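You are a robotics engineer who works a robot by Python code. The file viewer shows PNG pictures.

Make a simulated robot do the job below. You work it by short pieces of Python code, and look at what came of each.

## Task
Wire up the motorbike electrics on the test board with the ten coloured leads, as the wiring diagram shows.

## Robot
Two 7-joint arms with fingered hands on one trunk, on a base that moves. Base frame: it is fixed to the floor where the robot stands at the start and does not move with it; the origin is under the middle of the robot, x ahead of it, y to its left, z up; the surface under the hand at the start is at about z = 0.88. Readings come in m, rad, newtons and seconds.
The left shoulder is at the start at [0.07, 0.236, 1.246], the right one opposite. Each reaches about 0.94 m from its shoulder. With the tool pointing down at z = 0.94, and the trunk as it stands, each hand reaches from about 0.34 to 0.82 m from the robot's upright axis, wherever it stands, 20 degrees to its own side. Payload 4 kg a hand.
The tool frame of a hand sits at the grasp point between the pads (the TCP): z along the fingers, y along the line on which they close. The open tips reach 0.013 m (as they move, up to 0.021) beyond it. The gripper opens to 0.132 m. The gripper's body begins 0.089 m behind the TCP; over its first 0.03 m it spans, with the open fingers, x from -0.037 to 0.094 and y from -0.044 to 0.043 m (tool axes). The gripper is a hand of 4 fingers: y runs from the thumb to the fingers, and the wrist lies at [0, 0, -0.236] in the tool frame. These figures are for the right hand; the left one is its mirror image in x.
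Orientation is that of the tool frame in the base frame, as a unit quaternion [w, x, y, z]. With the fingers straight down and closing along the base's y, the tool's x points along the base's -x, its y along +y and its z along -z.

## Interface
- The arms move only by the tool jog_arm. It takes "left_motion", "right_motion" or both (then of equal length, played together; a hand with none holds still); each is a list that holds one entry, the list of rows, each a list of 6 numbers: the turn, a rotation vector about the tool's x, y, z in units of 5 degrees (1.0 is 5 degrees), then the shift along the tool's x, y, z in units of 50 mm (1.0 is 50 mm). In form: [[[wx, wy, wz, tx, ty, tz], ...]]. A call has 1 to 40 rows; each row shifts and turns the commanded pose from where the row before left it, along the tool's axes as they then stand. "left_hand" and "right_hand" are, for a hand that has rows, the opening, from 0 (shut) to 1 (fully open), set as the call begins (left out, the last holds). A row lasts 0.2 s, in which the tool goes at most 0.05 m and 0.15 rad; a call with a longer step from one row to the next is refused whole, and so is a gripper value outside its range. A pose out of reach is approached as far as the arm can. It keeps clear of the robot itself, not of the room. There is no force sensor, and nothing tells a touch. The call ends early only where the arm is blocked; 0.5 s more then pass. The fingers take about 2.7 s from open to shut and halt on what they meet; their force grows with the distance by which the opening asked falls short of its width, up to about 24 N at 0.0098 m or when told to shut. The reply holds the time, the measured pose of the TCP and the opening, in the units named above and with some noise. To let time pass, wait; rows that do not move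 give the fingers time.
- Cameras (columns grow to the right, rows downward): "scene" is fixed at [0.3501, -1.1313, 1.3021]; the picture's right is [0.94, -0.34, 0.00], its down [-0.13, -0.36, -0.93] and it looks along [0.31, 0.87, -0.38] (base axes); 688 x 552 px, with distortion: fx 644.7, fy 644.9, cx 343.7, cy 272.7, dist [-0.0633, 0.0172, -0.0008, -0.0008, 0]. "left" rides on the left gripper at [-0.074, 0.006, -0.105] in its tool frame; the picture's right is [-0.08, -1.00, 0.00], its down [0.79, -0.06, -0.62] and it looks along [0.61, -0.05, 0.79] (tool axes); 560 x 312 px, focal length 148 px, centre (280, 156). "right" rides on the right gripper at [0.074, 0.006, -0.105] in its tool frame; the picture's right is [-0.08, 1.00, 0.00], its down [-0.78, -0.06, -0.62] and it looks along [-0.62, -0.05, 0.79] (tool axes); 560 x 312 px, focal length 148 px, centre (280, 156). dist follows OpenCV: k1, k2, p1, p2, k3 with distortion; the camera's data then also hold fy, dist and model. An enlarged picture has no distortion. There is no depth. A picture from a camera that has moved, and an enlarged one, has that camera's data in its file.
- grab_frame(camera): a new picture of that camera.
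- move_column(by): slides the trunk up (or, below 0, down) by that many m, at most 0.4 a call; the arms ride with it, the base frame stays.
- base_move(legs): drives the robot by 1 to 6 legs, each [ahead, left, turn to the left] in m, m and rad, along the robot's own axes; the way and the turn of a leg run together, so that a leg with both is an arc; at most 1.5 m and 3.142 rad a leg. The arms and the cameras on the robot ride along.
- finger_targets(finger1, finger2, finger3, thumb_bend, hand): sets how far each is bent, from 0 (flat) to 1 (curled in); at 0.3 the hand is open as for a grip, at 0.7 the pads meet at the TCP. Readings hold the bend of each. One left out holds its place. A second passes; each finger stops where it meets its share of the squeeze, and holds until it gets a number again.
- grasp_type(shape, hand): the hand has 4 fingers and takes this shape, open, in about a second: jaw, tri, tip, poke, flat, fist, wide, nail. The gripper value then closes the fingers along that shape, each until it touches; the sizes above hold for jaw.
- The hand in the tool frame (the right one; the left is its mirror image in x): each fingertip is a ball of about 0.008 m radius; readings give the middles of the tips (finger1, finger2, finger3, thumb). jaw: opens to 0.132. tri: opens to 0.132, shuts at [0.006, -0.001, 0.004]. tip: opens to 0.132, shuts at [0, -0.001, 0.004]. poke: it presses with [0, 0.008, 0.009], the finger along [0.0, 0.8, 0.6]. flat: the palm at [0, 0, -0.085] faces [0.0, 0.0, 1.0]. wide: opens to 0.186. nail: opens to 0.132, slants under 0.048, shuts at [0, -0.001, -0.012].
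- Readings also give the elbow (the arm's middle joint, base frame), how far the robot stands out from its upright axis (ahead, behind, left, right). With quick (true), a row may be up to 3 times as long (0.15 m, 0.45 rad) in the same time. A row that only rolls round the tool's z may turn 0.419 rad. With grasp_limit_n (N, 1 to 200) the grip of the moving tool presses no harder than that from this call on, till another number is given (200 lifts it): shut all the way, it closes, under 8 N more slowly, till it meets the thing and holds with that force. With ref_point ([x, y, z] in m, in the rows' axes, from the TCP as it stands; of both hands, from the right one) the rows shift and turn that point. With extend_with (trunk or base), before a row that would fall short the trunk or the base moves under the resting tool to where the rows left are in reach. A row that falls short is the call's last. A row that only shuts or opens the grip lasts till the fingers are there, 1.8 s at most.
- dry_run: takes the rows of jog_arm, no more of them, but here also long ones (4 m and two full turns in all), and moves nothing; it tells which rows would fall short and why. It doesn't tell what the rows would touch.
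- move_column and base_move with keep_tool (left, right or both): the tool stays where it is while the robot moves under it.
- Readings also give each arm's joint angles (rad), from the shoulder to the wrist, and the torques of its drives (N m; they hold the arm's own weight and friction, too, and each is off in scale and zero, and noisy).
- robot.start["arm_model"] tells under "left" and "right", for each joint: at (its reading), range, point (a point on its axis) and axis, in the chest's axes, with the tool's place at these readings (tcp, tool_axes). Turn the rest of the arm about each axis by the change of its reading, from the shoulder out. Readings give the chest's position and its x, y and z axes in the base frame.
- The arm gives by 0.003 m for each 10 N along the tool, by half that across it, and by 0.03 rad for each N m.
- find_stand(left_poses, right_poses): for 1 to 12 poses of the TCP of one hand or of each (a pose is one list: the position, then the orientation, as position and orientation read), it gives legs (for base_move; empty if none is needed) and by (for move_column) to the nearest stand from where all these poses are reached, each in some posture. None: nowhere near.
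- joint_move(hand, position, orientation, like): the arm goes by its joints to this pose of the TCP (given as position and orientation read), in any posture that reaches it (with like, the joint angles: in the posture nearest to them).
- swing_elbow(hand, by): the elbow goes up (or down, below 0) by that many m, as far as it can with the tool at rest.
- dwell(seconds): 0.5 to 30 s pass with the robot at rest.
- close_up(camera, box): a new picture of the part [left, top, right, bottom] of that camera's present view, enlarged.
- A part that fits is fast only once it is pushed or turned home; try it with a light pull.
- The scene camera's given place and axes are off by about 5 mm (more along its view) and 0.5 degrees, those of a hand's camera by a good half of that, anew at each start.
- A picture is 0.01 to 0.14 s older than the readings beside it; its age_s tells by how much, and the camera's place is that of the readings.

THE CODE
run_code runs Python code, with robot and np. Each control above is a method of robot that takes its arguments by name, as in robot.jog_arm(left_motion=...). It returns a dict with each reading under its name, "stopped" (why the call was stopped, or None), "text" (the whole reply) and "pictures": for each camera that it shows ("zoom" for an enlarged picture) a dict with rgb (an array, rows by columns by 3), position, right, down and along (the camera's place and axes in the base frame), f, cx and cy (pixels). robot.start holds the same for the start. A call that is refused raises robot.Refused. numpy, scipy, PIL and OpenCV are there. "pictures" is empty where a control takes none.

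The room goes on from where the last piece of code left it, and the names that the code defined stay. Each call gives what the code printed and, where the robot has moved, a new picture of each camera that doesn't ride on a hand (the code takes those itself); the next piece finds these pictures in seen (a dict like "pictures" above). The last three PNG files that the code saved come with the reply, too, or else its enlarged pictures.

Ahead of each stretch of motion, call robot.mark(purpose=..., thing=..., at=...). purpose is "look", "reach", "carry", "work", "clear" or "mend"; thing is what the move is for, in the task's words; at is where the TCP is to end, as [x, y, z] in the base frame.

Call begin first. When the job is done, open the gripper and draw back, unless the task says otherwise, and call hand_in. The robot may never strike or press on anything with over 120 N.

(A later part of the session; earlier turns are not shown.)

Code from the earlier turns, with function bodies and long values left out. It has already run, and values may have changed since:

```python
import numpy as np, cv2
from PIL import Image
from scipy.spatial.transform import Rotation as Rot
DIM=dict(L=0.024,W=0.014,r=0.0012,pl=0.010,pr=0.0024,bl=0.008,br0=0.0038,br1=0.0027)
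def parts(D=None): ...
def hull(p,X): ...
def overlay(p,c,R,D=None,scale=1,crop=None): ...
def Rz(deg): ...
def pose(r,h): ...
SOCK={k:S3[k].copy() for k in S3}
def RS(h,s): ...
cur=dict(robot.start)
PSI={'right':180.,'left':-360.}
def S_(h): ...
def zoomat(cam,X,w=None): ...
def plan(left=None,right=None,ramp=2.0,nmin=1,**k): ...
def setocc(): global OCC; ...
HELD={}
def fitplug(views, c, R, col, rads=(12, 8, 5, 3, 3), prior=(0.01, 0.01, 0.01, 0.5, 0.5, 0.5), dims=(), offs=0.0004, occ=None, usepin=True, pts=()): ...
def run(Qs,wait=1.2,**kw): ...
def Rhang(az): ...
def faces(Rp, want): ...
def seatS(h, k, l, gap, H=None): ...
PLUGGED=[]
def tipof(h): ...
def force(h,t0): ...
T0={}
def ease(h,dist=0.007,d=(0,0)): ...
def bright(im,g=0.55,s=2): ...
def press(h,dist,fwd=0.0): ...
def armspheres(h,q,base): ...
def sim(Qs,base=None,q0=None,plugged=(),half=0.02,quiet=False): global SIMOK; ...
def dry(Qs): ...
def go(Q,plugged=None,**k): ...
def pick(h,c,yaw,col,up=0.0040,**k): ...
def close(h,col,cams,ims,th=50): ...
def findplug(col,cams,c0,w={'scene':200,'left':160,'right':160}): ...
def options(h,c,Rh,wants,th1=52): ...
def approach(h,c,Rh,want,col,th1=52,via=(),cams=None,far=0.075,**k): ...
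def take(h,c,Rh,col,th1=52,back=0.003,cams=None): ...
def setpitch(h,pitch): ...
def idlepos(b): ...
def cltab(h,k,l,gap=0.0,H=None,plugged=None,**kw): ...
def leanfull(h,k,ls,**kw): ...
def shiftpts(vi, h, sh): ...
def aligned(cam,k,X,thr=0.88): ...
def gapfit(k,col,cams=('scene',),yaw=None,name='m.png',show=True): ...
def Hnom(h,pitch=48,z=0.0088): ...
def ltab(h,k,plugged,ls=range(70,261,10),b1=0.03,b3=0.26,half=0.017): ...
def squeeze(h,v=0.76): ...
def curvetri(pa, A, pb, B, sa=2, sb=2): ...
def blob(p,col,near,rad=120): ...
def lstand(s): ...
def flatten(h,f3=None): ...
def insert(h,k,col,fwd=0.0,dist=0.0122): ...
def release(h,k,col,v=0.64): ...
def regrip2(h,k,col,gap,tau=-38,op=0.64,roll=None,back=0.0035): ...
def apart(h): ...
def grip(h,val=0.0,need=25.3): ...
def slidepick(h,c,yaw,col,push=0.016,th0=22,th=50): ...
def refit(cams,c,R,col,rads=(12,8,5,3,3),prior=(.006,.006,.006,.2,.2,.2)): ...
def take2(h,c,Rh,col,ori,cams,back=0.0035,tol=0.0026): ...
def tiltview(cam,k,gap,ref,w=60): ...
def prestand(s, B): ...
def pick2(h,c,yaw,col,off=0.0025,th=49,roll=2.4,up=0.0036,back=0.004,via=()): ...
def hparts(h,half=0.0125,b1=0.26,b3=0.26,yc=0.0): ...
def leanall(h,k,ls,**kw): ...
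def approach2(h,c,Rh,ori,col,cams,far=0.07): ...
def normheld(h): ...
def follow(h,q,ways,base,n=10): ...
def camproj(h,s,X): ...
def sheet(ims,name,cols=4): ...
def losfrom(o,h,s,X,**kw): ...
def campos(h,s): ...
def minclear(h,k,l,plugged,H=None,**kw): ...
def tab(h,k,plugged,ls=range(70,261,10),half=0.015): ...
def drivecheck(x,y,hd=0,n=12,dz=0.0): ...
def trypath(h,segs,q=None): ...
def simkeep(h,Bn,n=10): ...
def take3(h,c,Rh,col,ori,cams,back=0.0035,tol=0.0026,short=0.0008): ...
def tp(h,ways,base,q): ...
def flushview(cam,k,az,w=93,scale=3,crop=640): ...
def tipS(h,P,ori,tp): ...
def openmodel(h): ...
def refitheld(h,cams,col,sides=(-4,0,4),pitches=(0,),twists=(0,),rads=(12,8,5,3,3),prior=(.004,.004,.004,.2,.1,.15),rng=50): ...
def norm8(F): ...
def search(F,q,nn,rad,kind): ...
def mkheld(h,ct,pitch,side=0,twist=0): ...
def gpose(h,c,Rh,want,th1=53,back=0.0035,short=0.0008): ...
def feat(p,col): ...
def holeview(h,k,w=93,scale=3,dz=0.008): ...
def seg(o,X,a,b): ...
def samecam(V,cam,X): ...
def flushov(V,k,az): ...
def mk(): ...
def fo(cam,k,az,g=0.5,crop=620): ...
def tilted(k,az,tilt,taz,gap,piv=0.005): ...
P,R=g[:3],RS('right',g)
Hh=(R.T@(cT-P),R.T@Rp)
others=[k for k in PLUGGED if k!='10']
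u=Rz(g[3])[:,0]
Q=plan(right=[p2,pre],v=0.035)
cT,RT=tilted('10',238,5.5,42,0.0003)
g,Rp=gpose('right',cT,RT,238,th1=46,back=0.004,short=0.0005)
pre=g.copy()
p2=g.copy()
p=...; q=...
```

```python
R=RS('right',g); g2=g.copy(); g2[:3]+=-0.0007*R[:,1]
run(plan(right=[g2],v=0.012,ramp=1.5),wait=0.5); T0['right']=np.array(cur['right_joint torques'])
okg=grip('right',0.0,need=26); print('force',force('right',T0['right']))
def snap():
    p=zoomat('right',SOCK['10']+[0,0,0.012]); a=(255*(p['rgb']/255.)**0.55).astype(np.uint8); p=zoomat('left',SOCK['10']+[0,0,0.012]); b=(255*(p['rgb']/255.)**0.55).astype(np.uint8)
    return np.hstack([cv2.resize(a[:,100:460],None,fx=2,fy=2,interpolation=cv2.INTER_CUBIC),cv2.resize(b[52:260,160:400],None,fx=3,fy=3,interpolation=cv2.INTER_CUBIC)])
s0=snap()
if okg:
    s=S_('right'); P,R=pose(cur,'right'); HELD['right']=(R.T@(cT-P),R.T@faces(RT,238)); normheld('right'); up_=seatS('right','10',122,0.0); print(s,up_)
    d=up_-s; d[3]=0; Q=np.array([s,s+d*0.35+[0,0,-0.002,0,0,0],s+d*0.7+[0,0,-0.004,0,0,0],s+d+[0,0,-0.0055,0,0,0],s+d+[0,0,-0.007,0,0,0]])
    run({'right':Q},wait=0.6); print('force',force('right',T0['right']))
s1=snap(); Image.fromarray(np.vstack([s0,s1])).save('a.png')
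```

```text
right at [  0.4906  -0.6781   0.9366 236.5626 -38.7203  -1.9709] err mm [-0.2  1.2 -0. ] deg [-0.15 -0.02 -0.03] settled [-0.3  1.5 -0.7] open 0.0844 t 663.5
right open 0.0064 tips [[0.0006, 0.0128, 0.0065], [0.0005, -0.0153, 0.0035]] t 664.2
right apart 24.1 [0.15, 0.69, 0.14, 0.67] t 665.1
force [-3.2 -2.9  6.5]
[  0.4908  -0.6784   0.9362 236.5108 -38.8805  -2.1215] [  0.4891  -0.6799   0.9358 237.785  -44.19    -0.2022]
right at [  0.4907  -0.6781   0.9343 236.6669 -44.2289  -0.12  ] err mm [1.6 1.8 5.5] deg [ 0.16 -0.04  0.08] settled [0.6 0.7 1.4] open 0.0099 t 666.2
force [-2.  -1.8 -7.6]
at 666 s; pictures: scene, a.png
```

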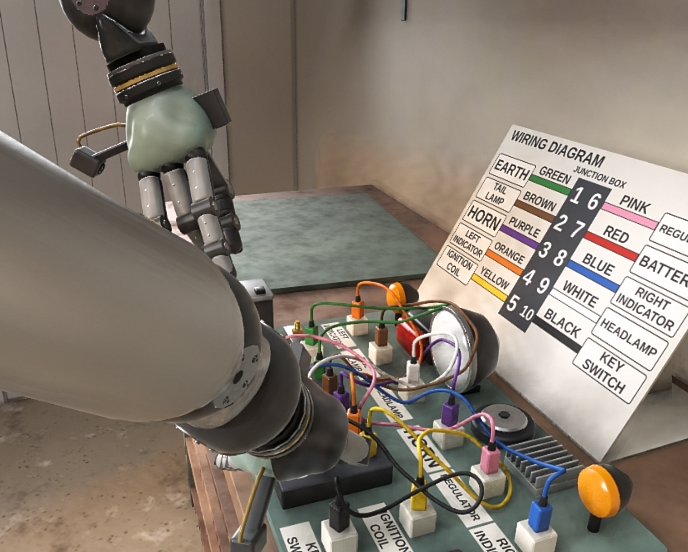

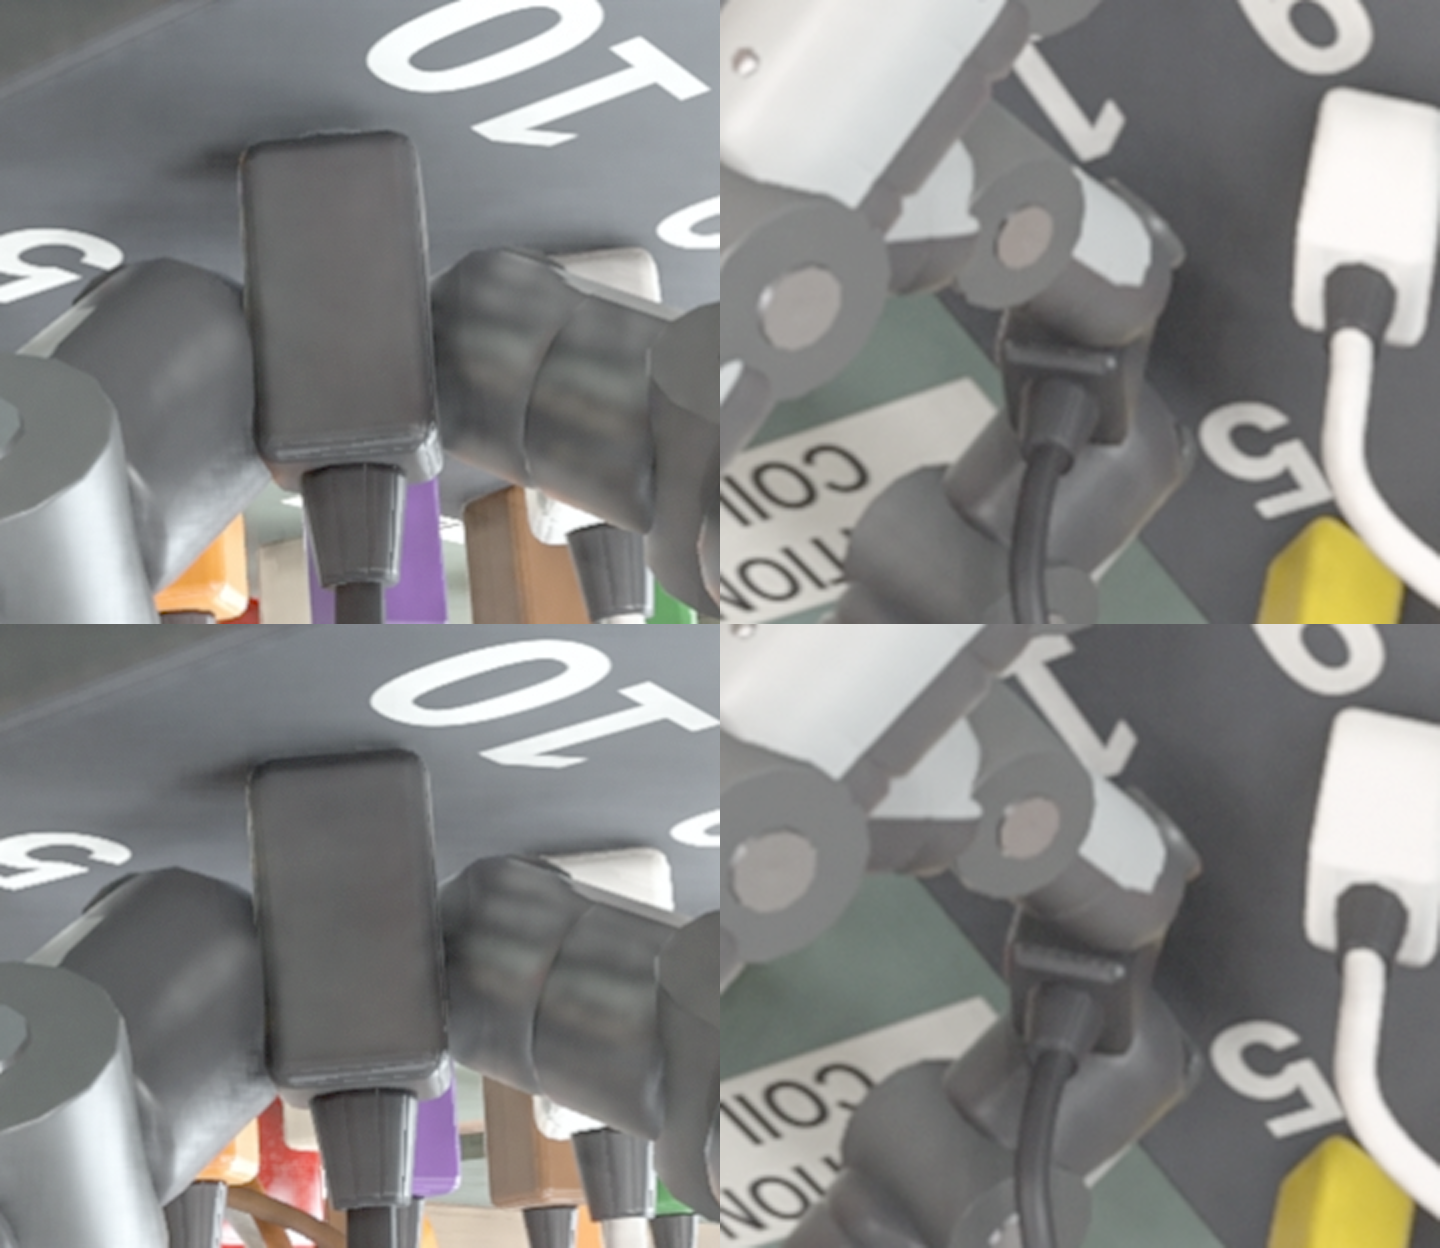

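```python
def outl(im,p,c,R,colr,scale):
    for X_ in (parts()[0],parts()[2]):
        uv,_=hull(p,X_@R.T+c); cv2.polylines(im,[np.round(((uv+.5)*scale-.5)*16).astype(np.int32)],True,colr,1,cv2.LINE_AA,4)
def both(cam):
    p=zoomat(cam,SOCK['10']+[0.005,0.01,0.012]); setocc()
    if cam=='left':
        c5,R5,_,_,e=fitplug([p],SOCK['5']+[0,0,DIM['L']/2],Rhang(AZ5),'yellow',rads=(8,5,3,3),prior=(.002,.002,.002,.1,.01,.01),usepin=False); sh=SOCK['5']+[0,0,DIM['L']/2]-c5; print('shift',sh*1000,e); p['position']=p['position']+sh
    im=cv2.resize((255*(p['rgb']/255.)**0.55).astype(np.uint8),None,fx=3,fy=3,interpolation=cv2.INTER_CUBIC)
    outl(im,p,SOCK['10']+[0,0,DIM['L']/2],Rhang(237),(0,255,0),3); outl(im,p,cT,RT,(255,0,0),3); outl(im,p,SOCK['9']+[0,0,DIM['L']/2],Rhang(234),(0,160,255),3); outl(im,p,SOCK['5']+[0,0,DIM['L']/2],Rhang(AZ5),(0,160,255),3)
    return im
AZ5=30
Image.fromarray(both('left')).save('a.png'); Image.fromarray(both('right')).save('b.png')
```

```text
shift [-0.1181 -0.8564 -0.2683] 0.727620815609069
at 666 s; pictures: a.png, b.png
```

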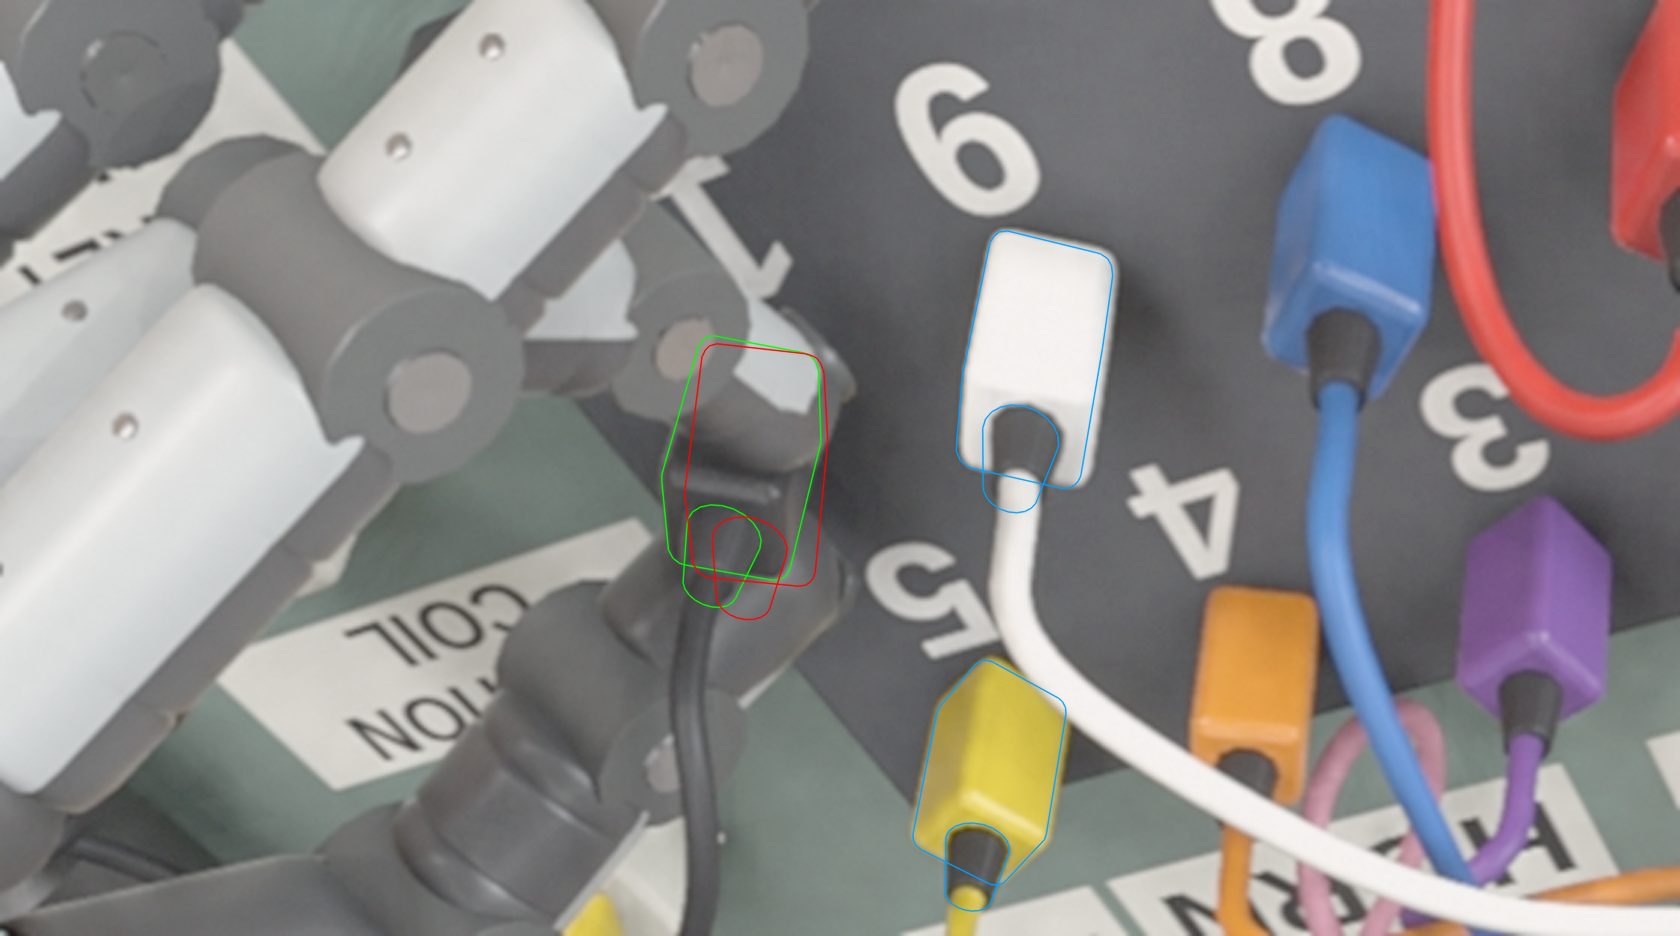

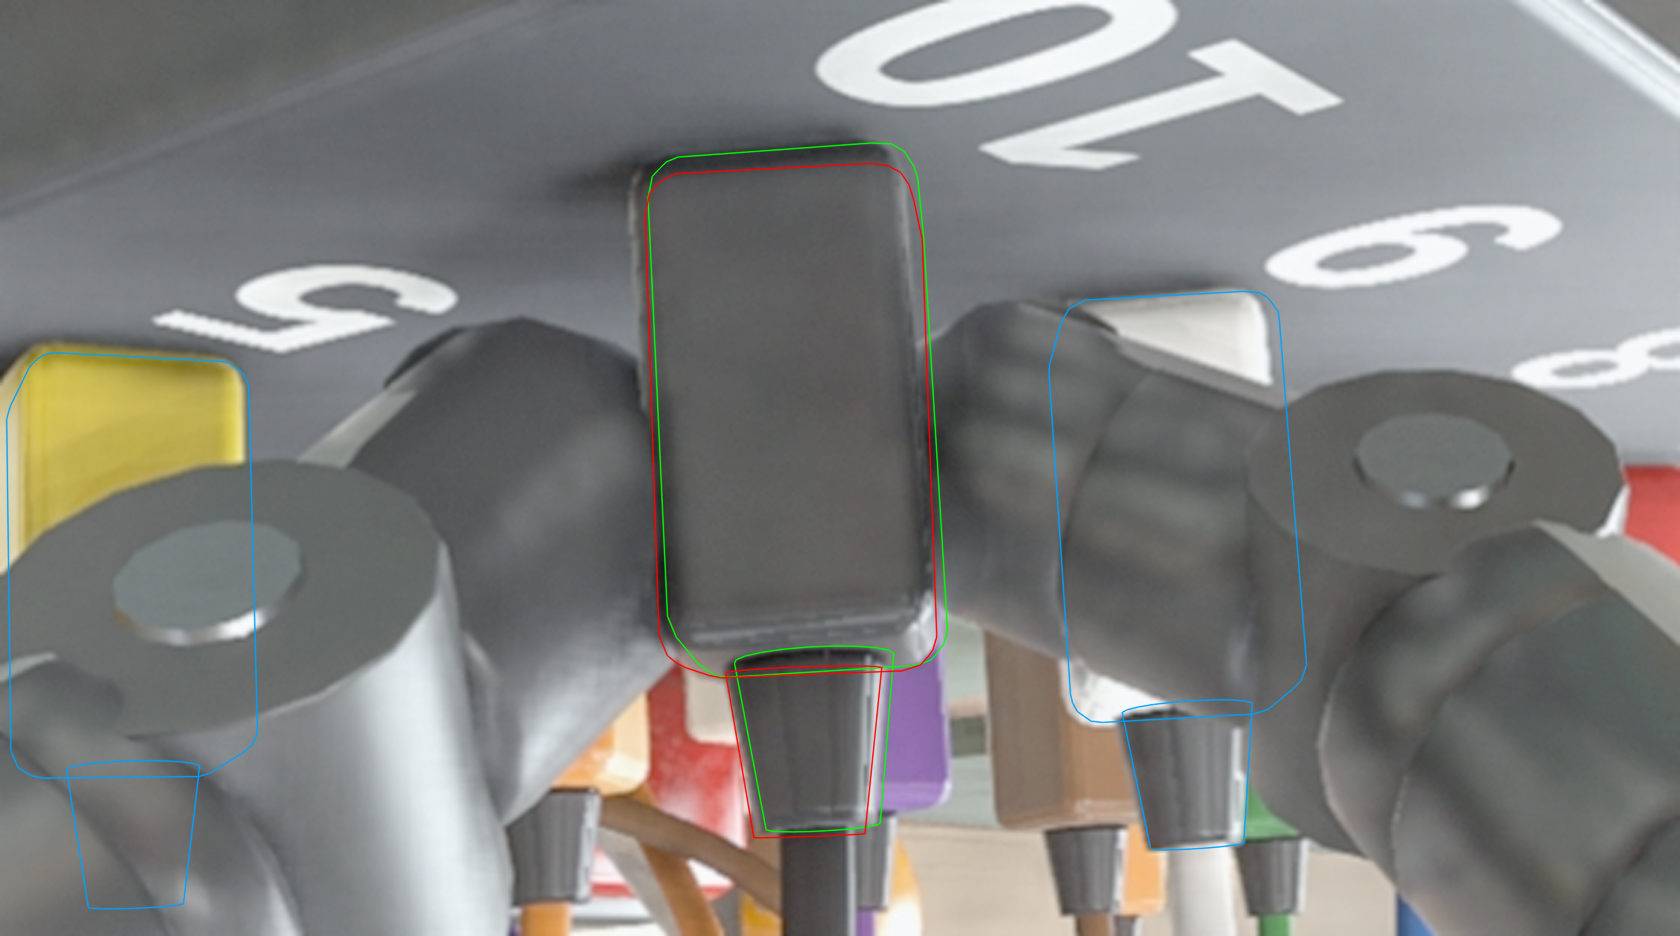

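```python
robot.mark(purpose='work',thing='black plug in socket 10',at=[float(x) for x in S_('right')[:3]])
ease('right',0.0085,d=(0.0007,0.0008)); s2=snap(); Image.fromarray(np.vstack([s1,s2])).save('a.png'); Image.fromarray(both('left')).save('b.png')
```

```text
right at [  0.4898  -0.679    0.9388 236.7624 -43.6459   0.2944] err mm [-1.6 -1.6 -4. ] deg [0.1  0.58 0.41] settled [-0.4 -1.7  1.1] open 0.0096 t 667.6
force [-2.8 -1.7 13.4] dz 4.5
shift [ 0.5557  0.4643 -0.7674] 0.7283145584649388
at 668 s; pictures: scene, a.png, b.png
```

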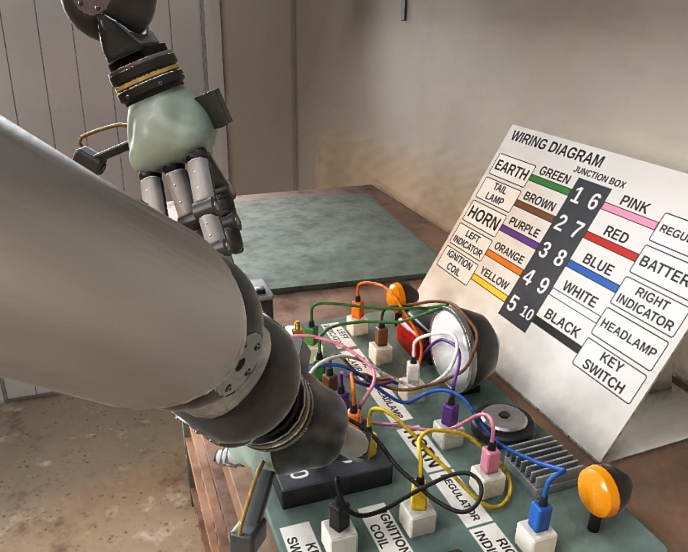

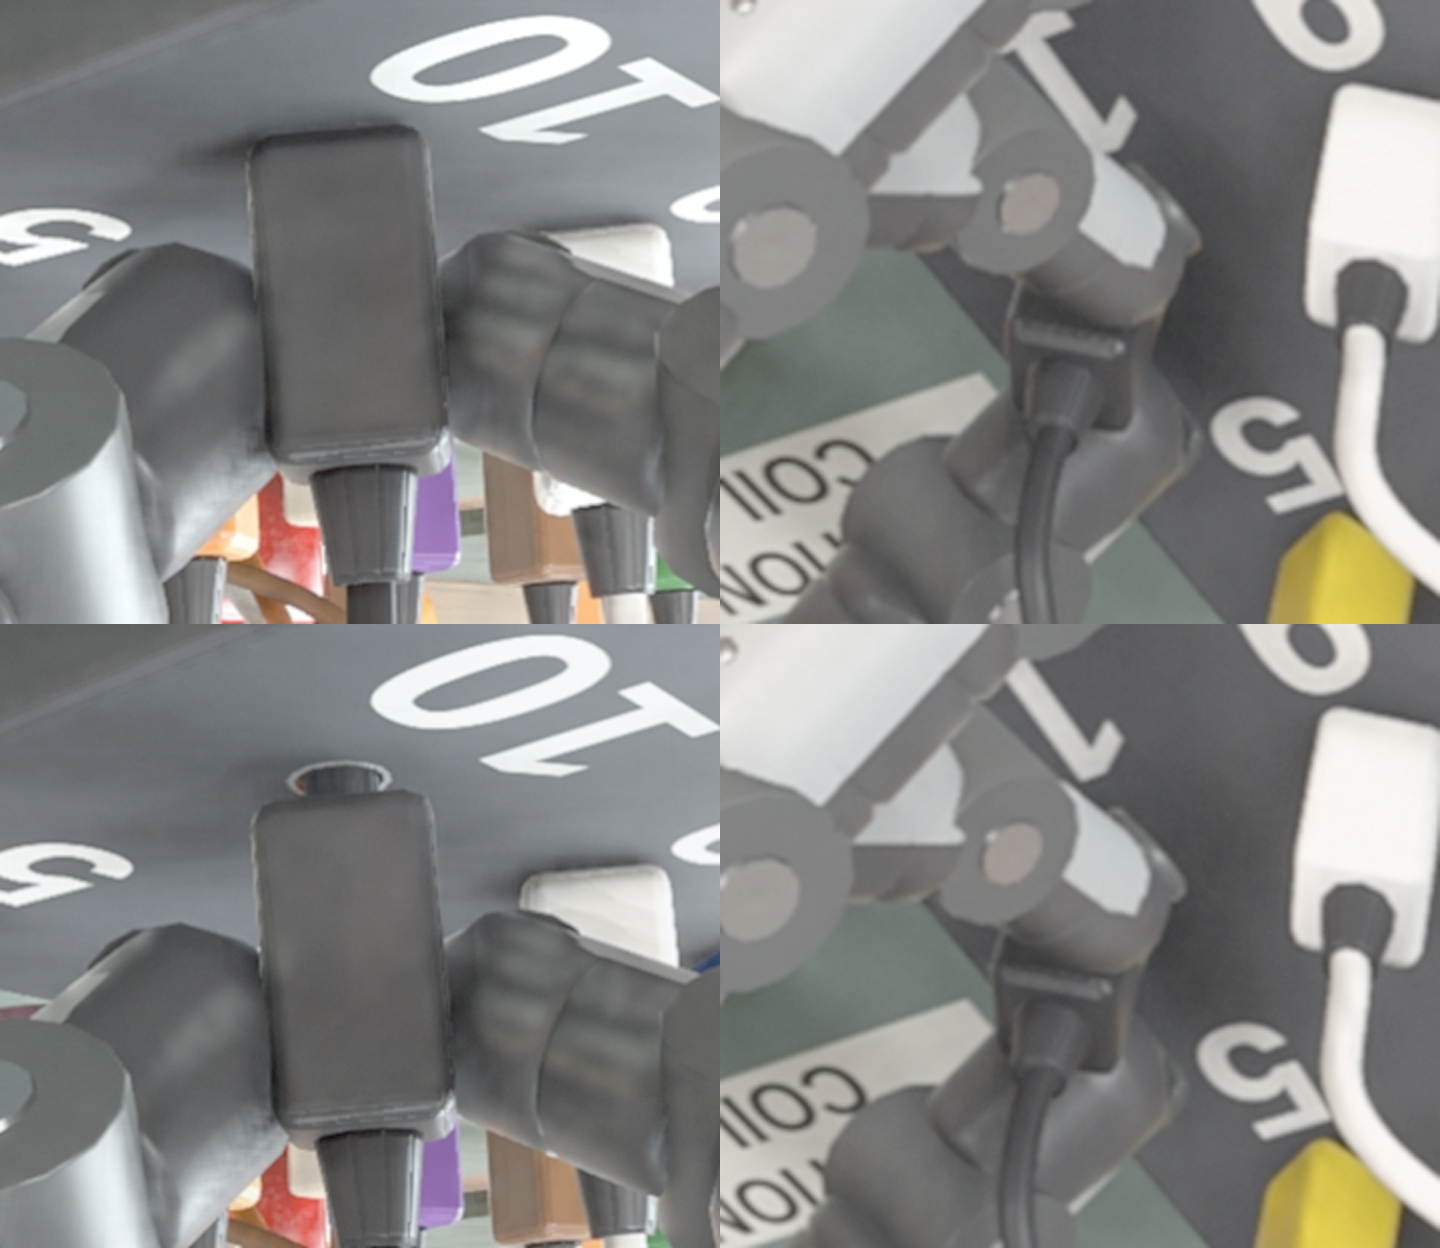

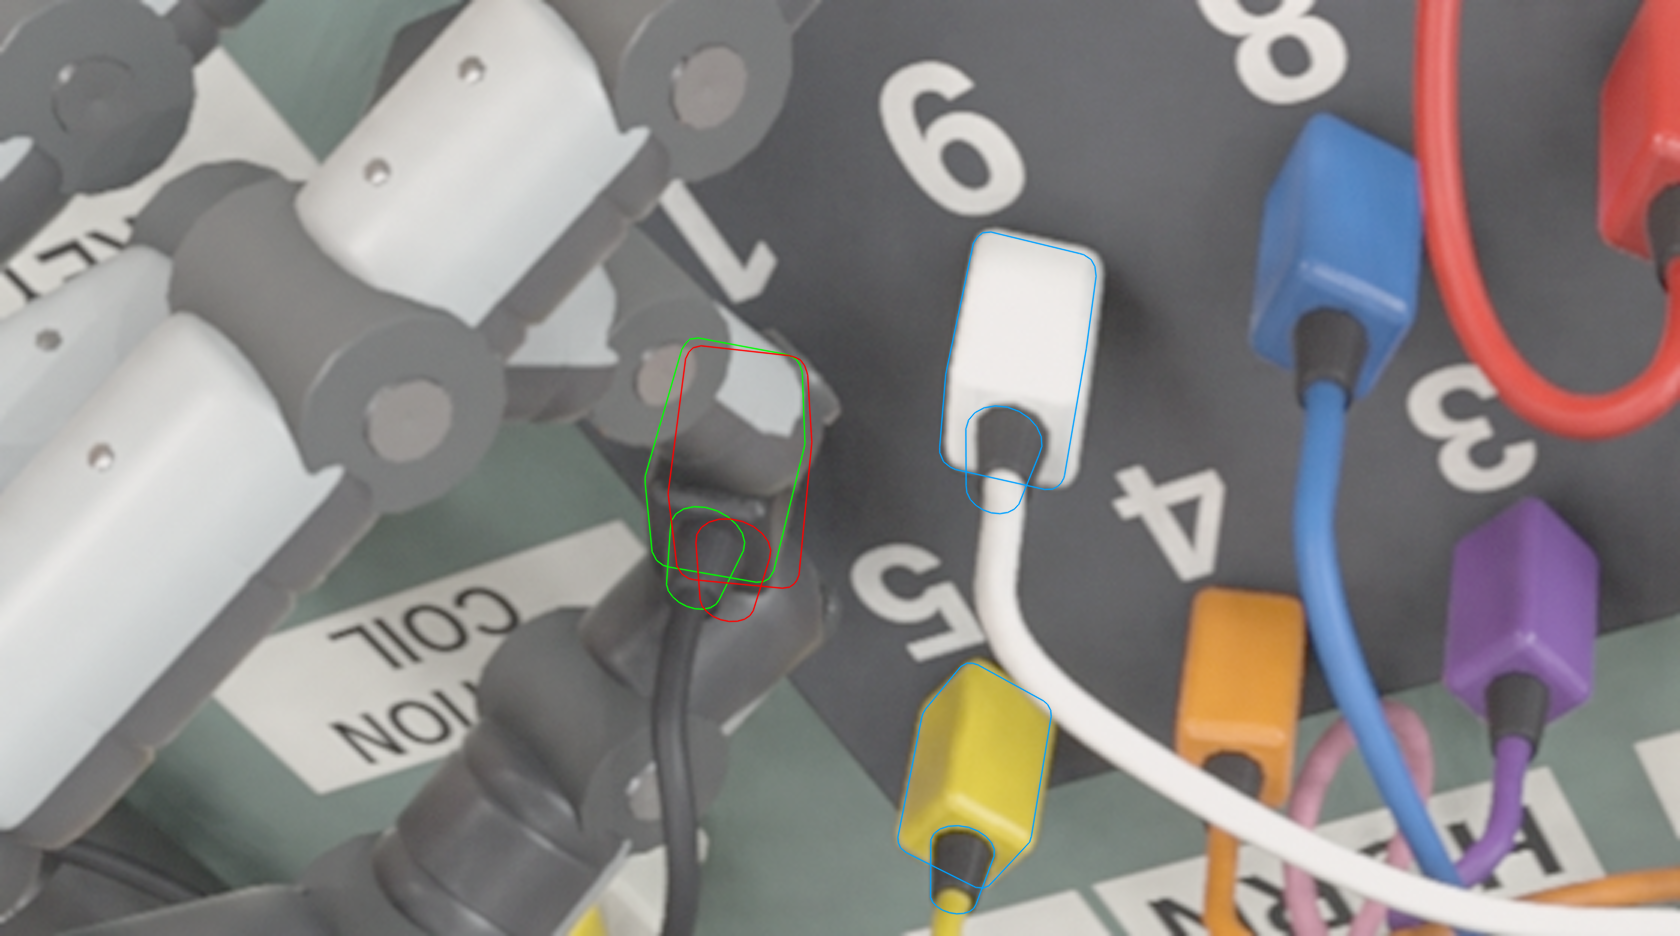

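```python
robot.mark(purpose='mend',thing='black plug in socket 10',at=[0.4895,-0.679,0.934])
press('right',0.0132,-0.0003); s3=snap(); Image.fromarray(np.vstack([s2,s3])).save('a.png'); Image.fromarray(both('left')).save('b.png'); print(cur['right_fingertips'])
```

```text
right at [  0.4909  -0.6764   0.9345 236.8278 -44.3363   0.2354] err mm [1.3 2.8 8.9] deg [ 0.07 -0.69 -0.06] settled [-0.5  1.9 -0.2] open 0.0098 t 669.1
force [ 1.2  0.4 -7.4] dz -4.3
shift [ 0.6865  0.6788 -0.8299] 0.7761423814890305
[[0.023, 0.0837, 0.0023], [0.0004, 0.011, 0.0046], [-0.0229, 0.0837, 0.0017], [-0.0001, -0.0116, 0.0022]]
at 669 s; pictures: scene, a.png, b.png
```

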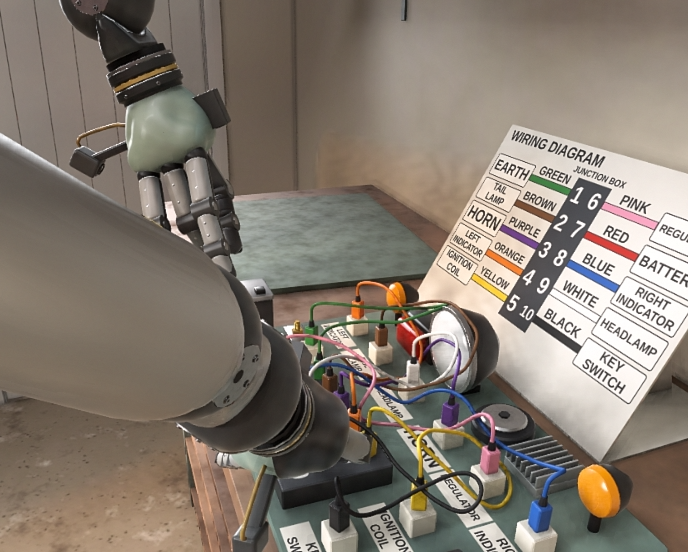

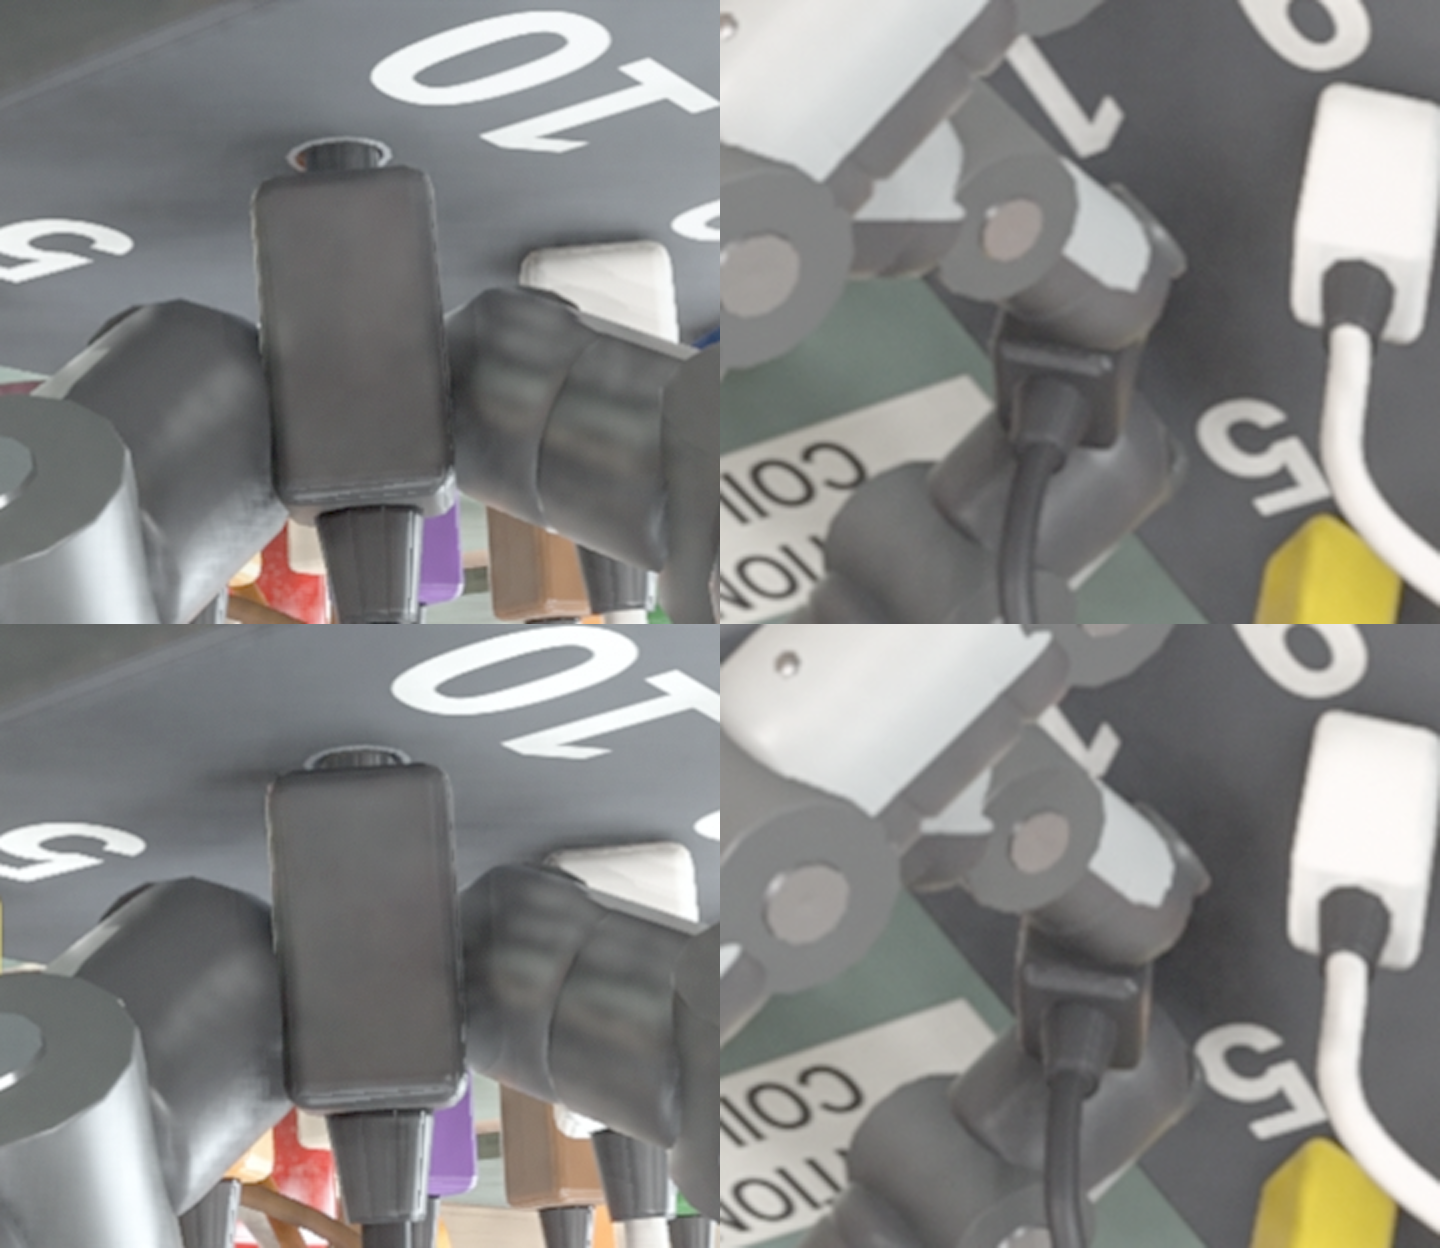

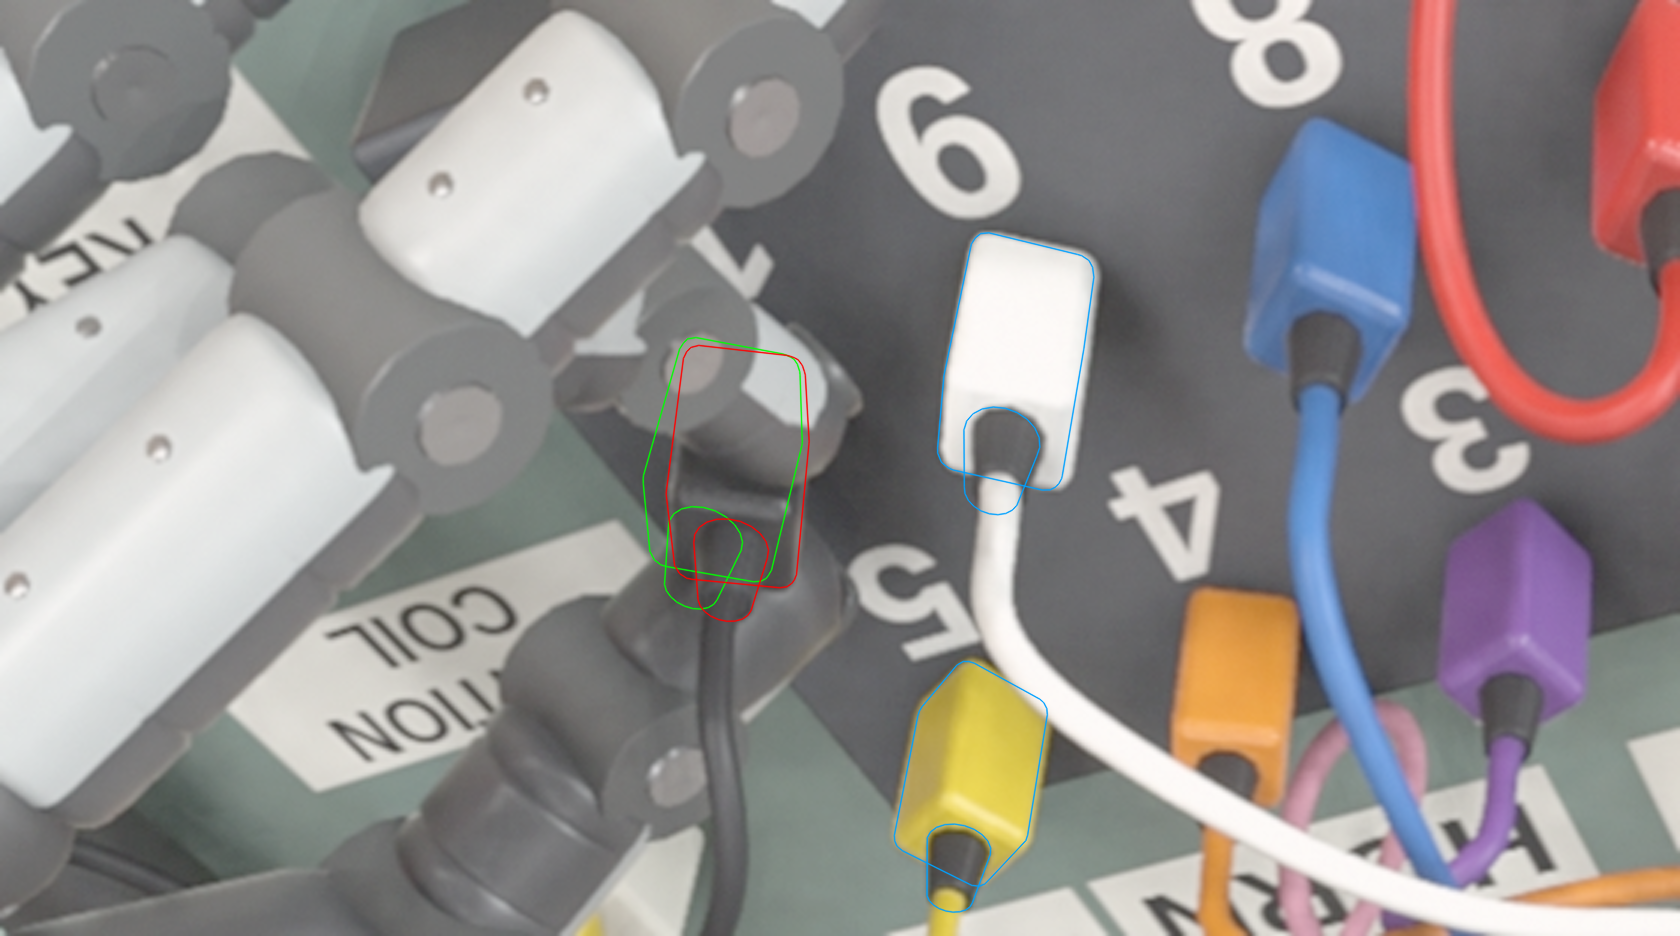

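```python
press('right',0.0045,-0.0027); s4=snap(); Image.fromarray(np.vstack([s3,s4])).save('a.png'); Image.fromarray(both('left')).save('b.png'); print(cur['right_fingertips'])
```

```text
right at [  0.4903  -0.6775   0.9338 237.1085 -44.7702   0.5164] err mm [0.8 1.2 3.8] deg [ 0.28 -0.43  0.28] settled [-0.5  0.9  0.5] open 0.0099 t 669.7
force [ -0.3  -2.3 -12.4] dz -0.7
shift [ 0.4173  0.6937 -1.0715] 0.747957430991844
[[0.023, 0.0837, 0.0023], [-0.0001, 0.0118, 0.0049], [-0.0229, 0.0837, 0.0017], [-0.0001, -0.0116, 0.0022]]
at 670 s; pictures: scene, a.png, b.png
```

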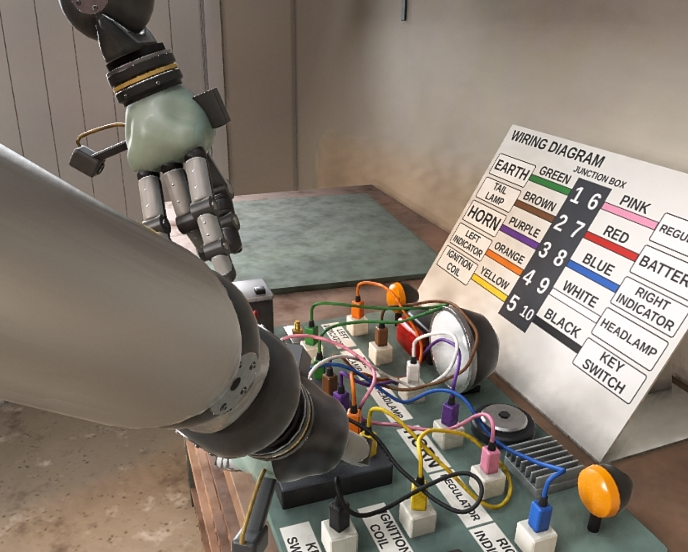

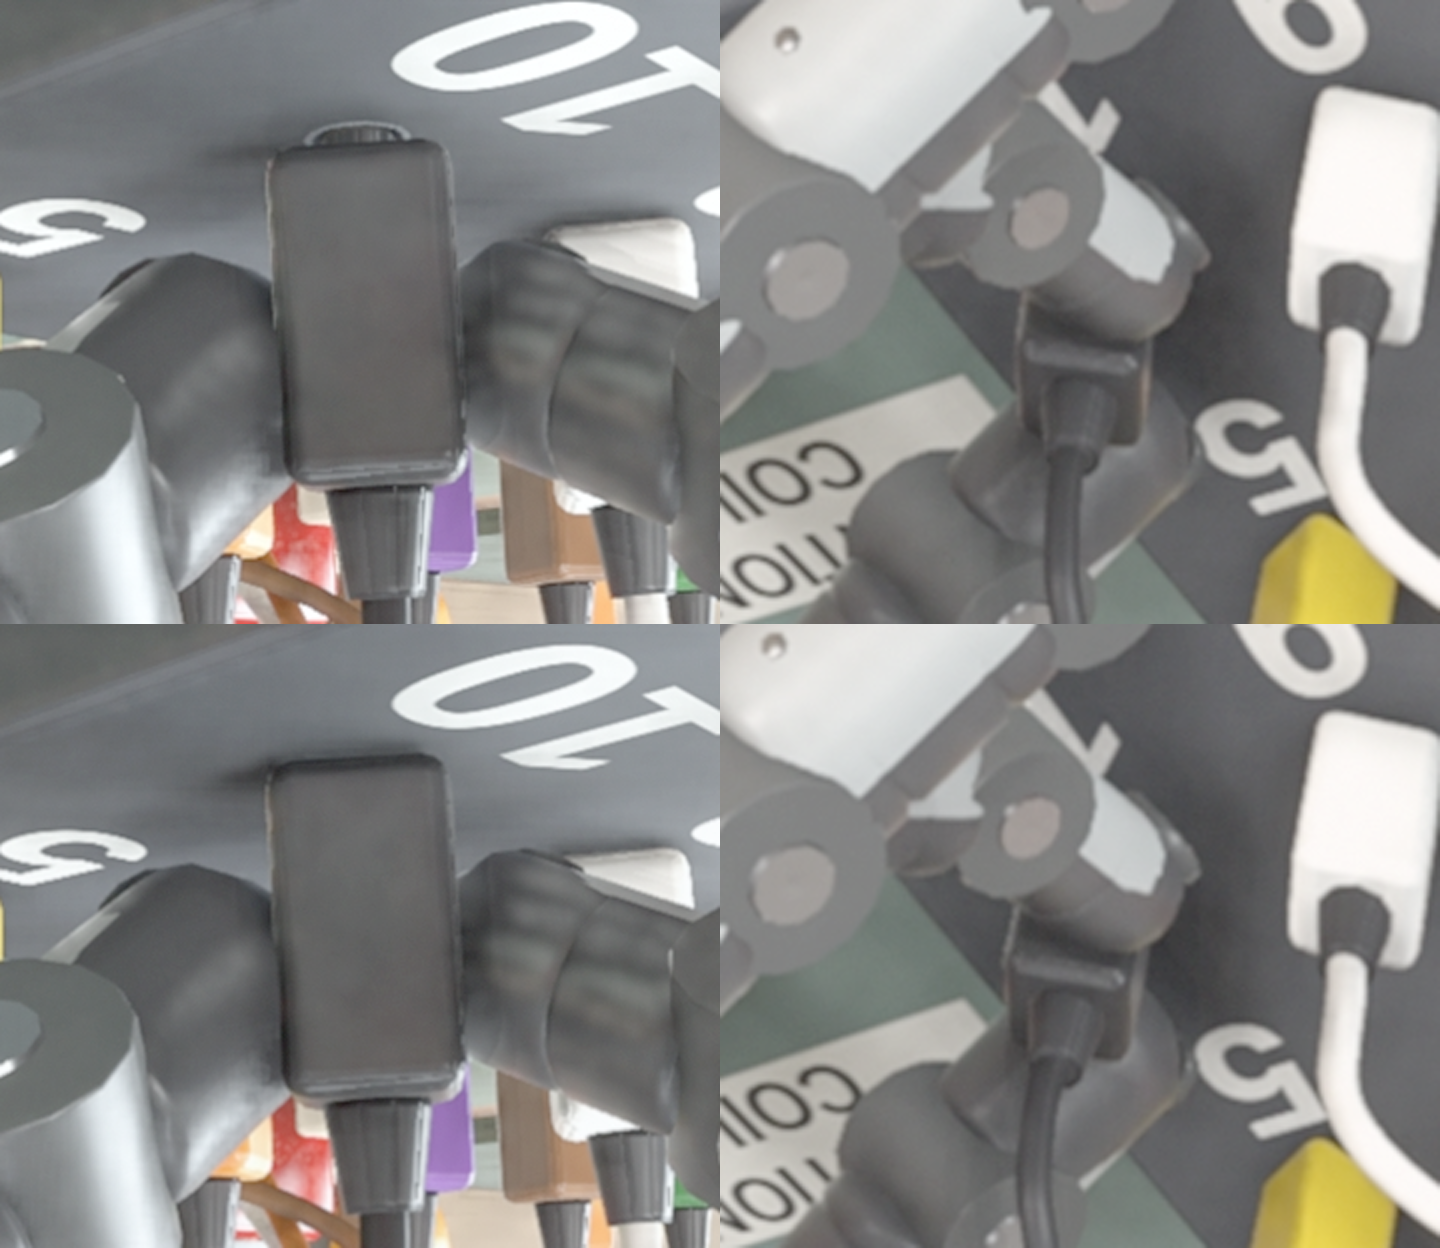

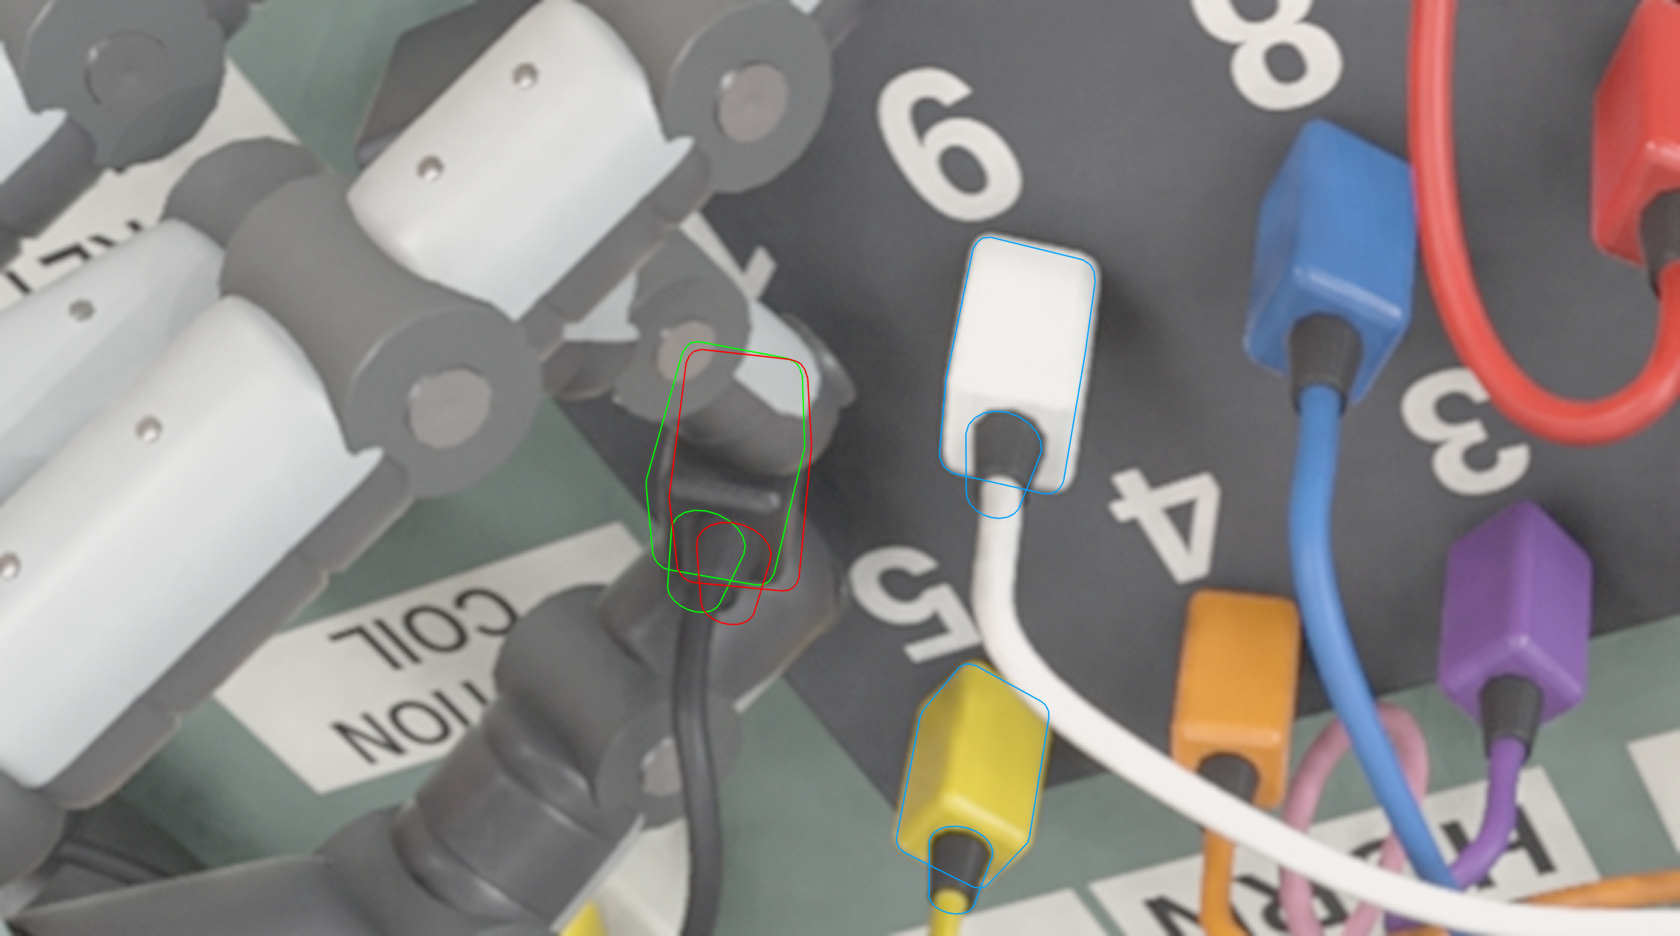

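```python
press('right',0.002,-0.002); s5=snap(); Image.fromarray(np.vstack([s4,s5])).save('a.png'); Image.fromarray(both('left')).save('b.png')
```

```text
right at [  0.4912  -0.679    0.9341 237.2008 -44.983    0.5988] err mm [2.  0.2 2.3] deg [ 0.09 -0.21  0.08] settled [ 0.5 -0.3  1.1] open 0.0099 t 670.2
force [  1.5  -1.5 -16.7] dz 0.3
shift [ 0.6054  0.6633 -0.9107] 0.7537011179000013
at 670 s; pictures: scene, a.png, b.png
```

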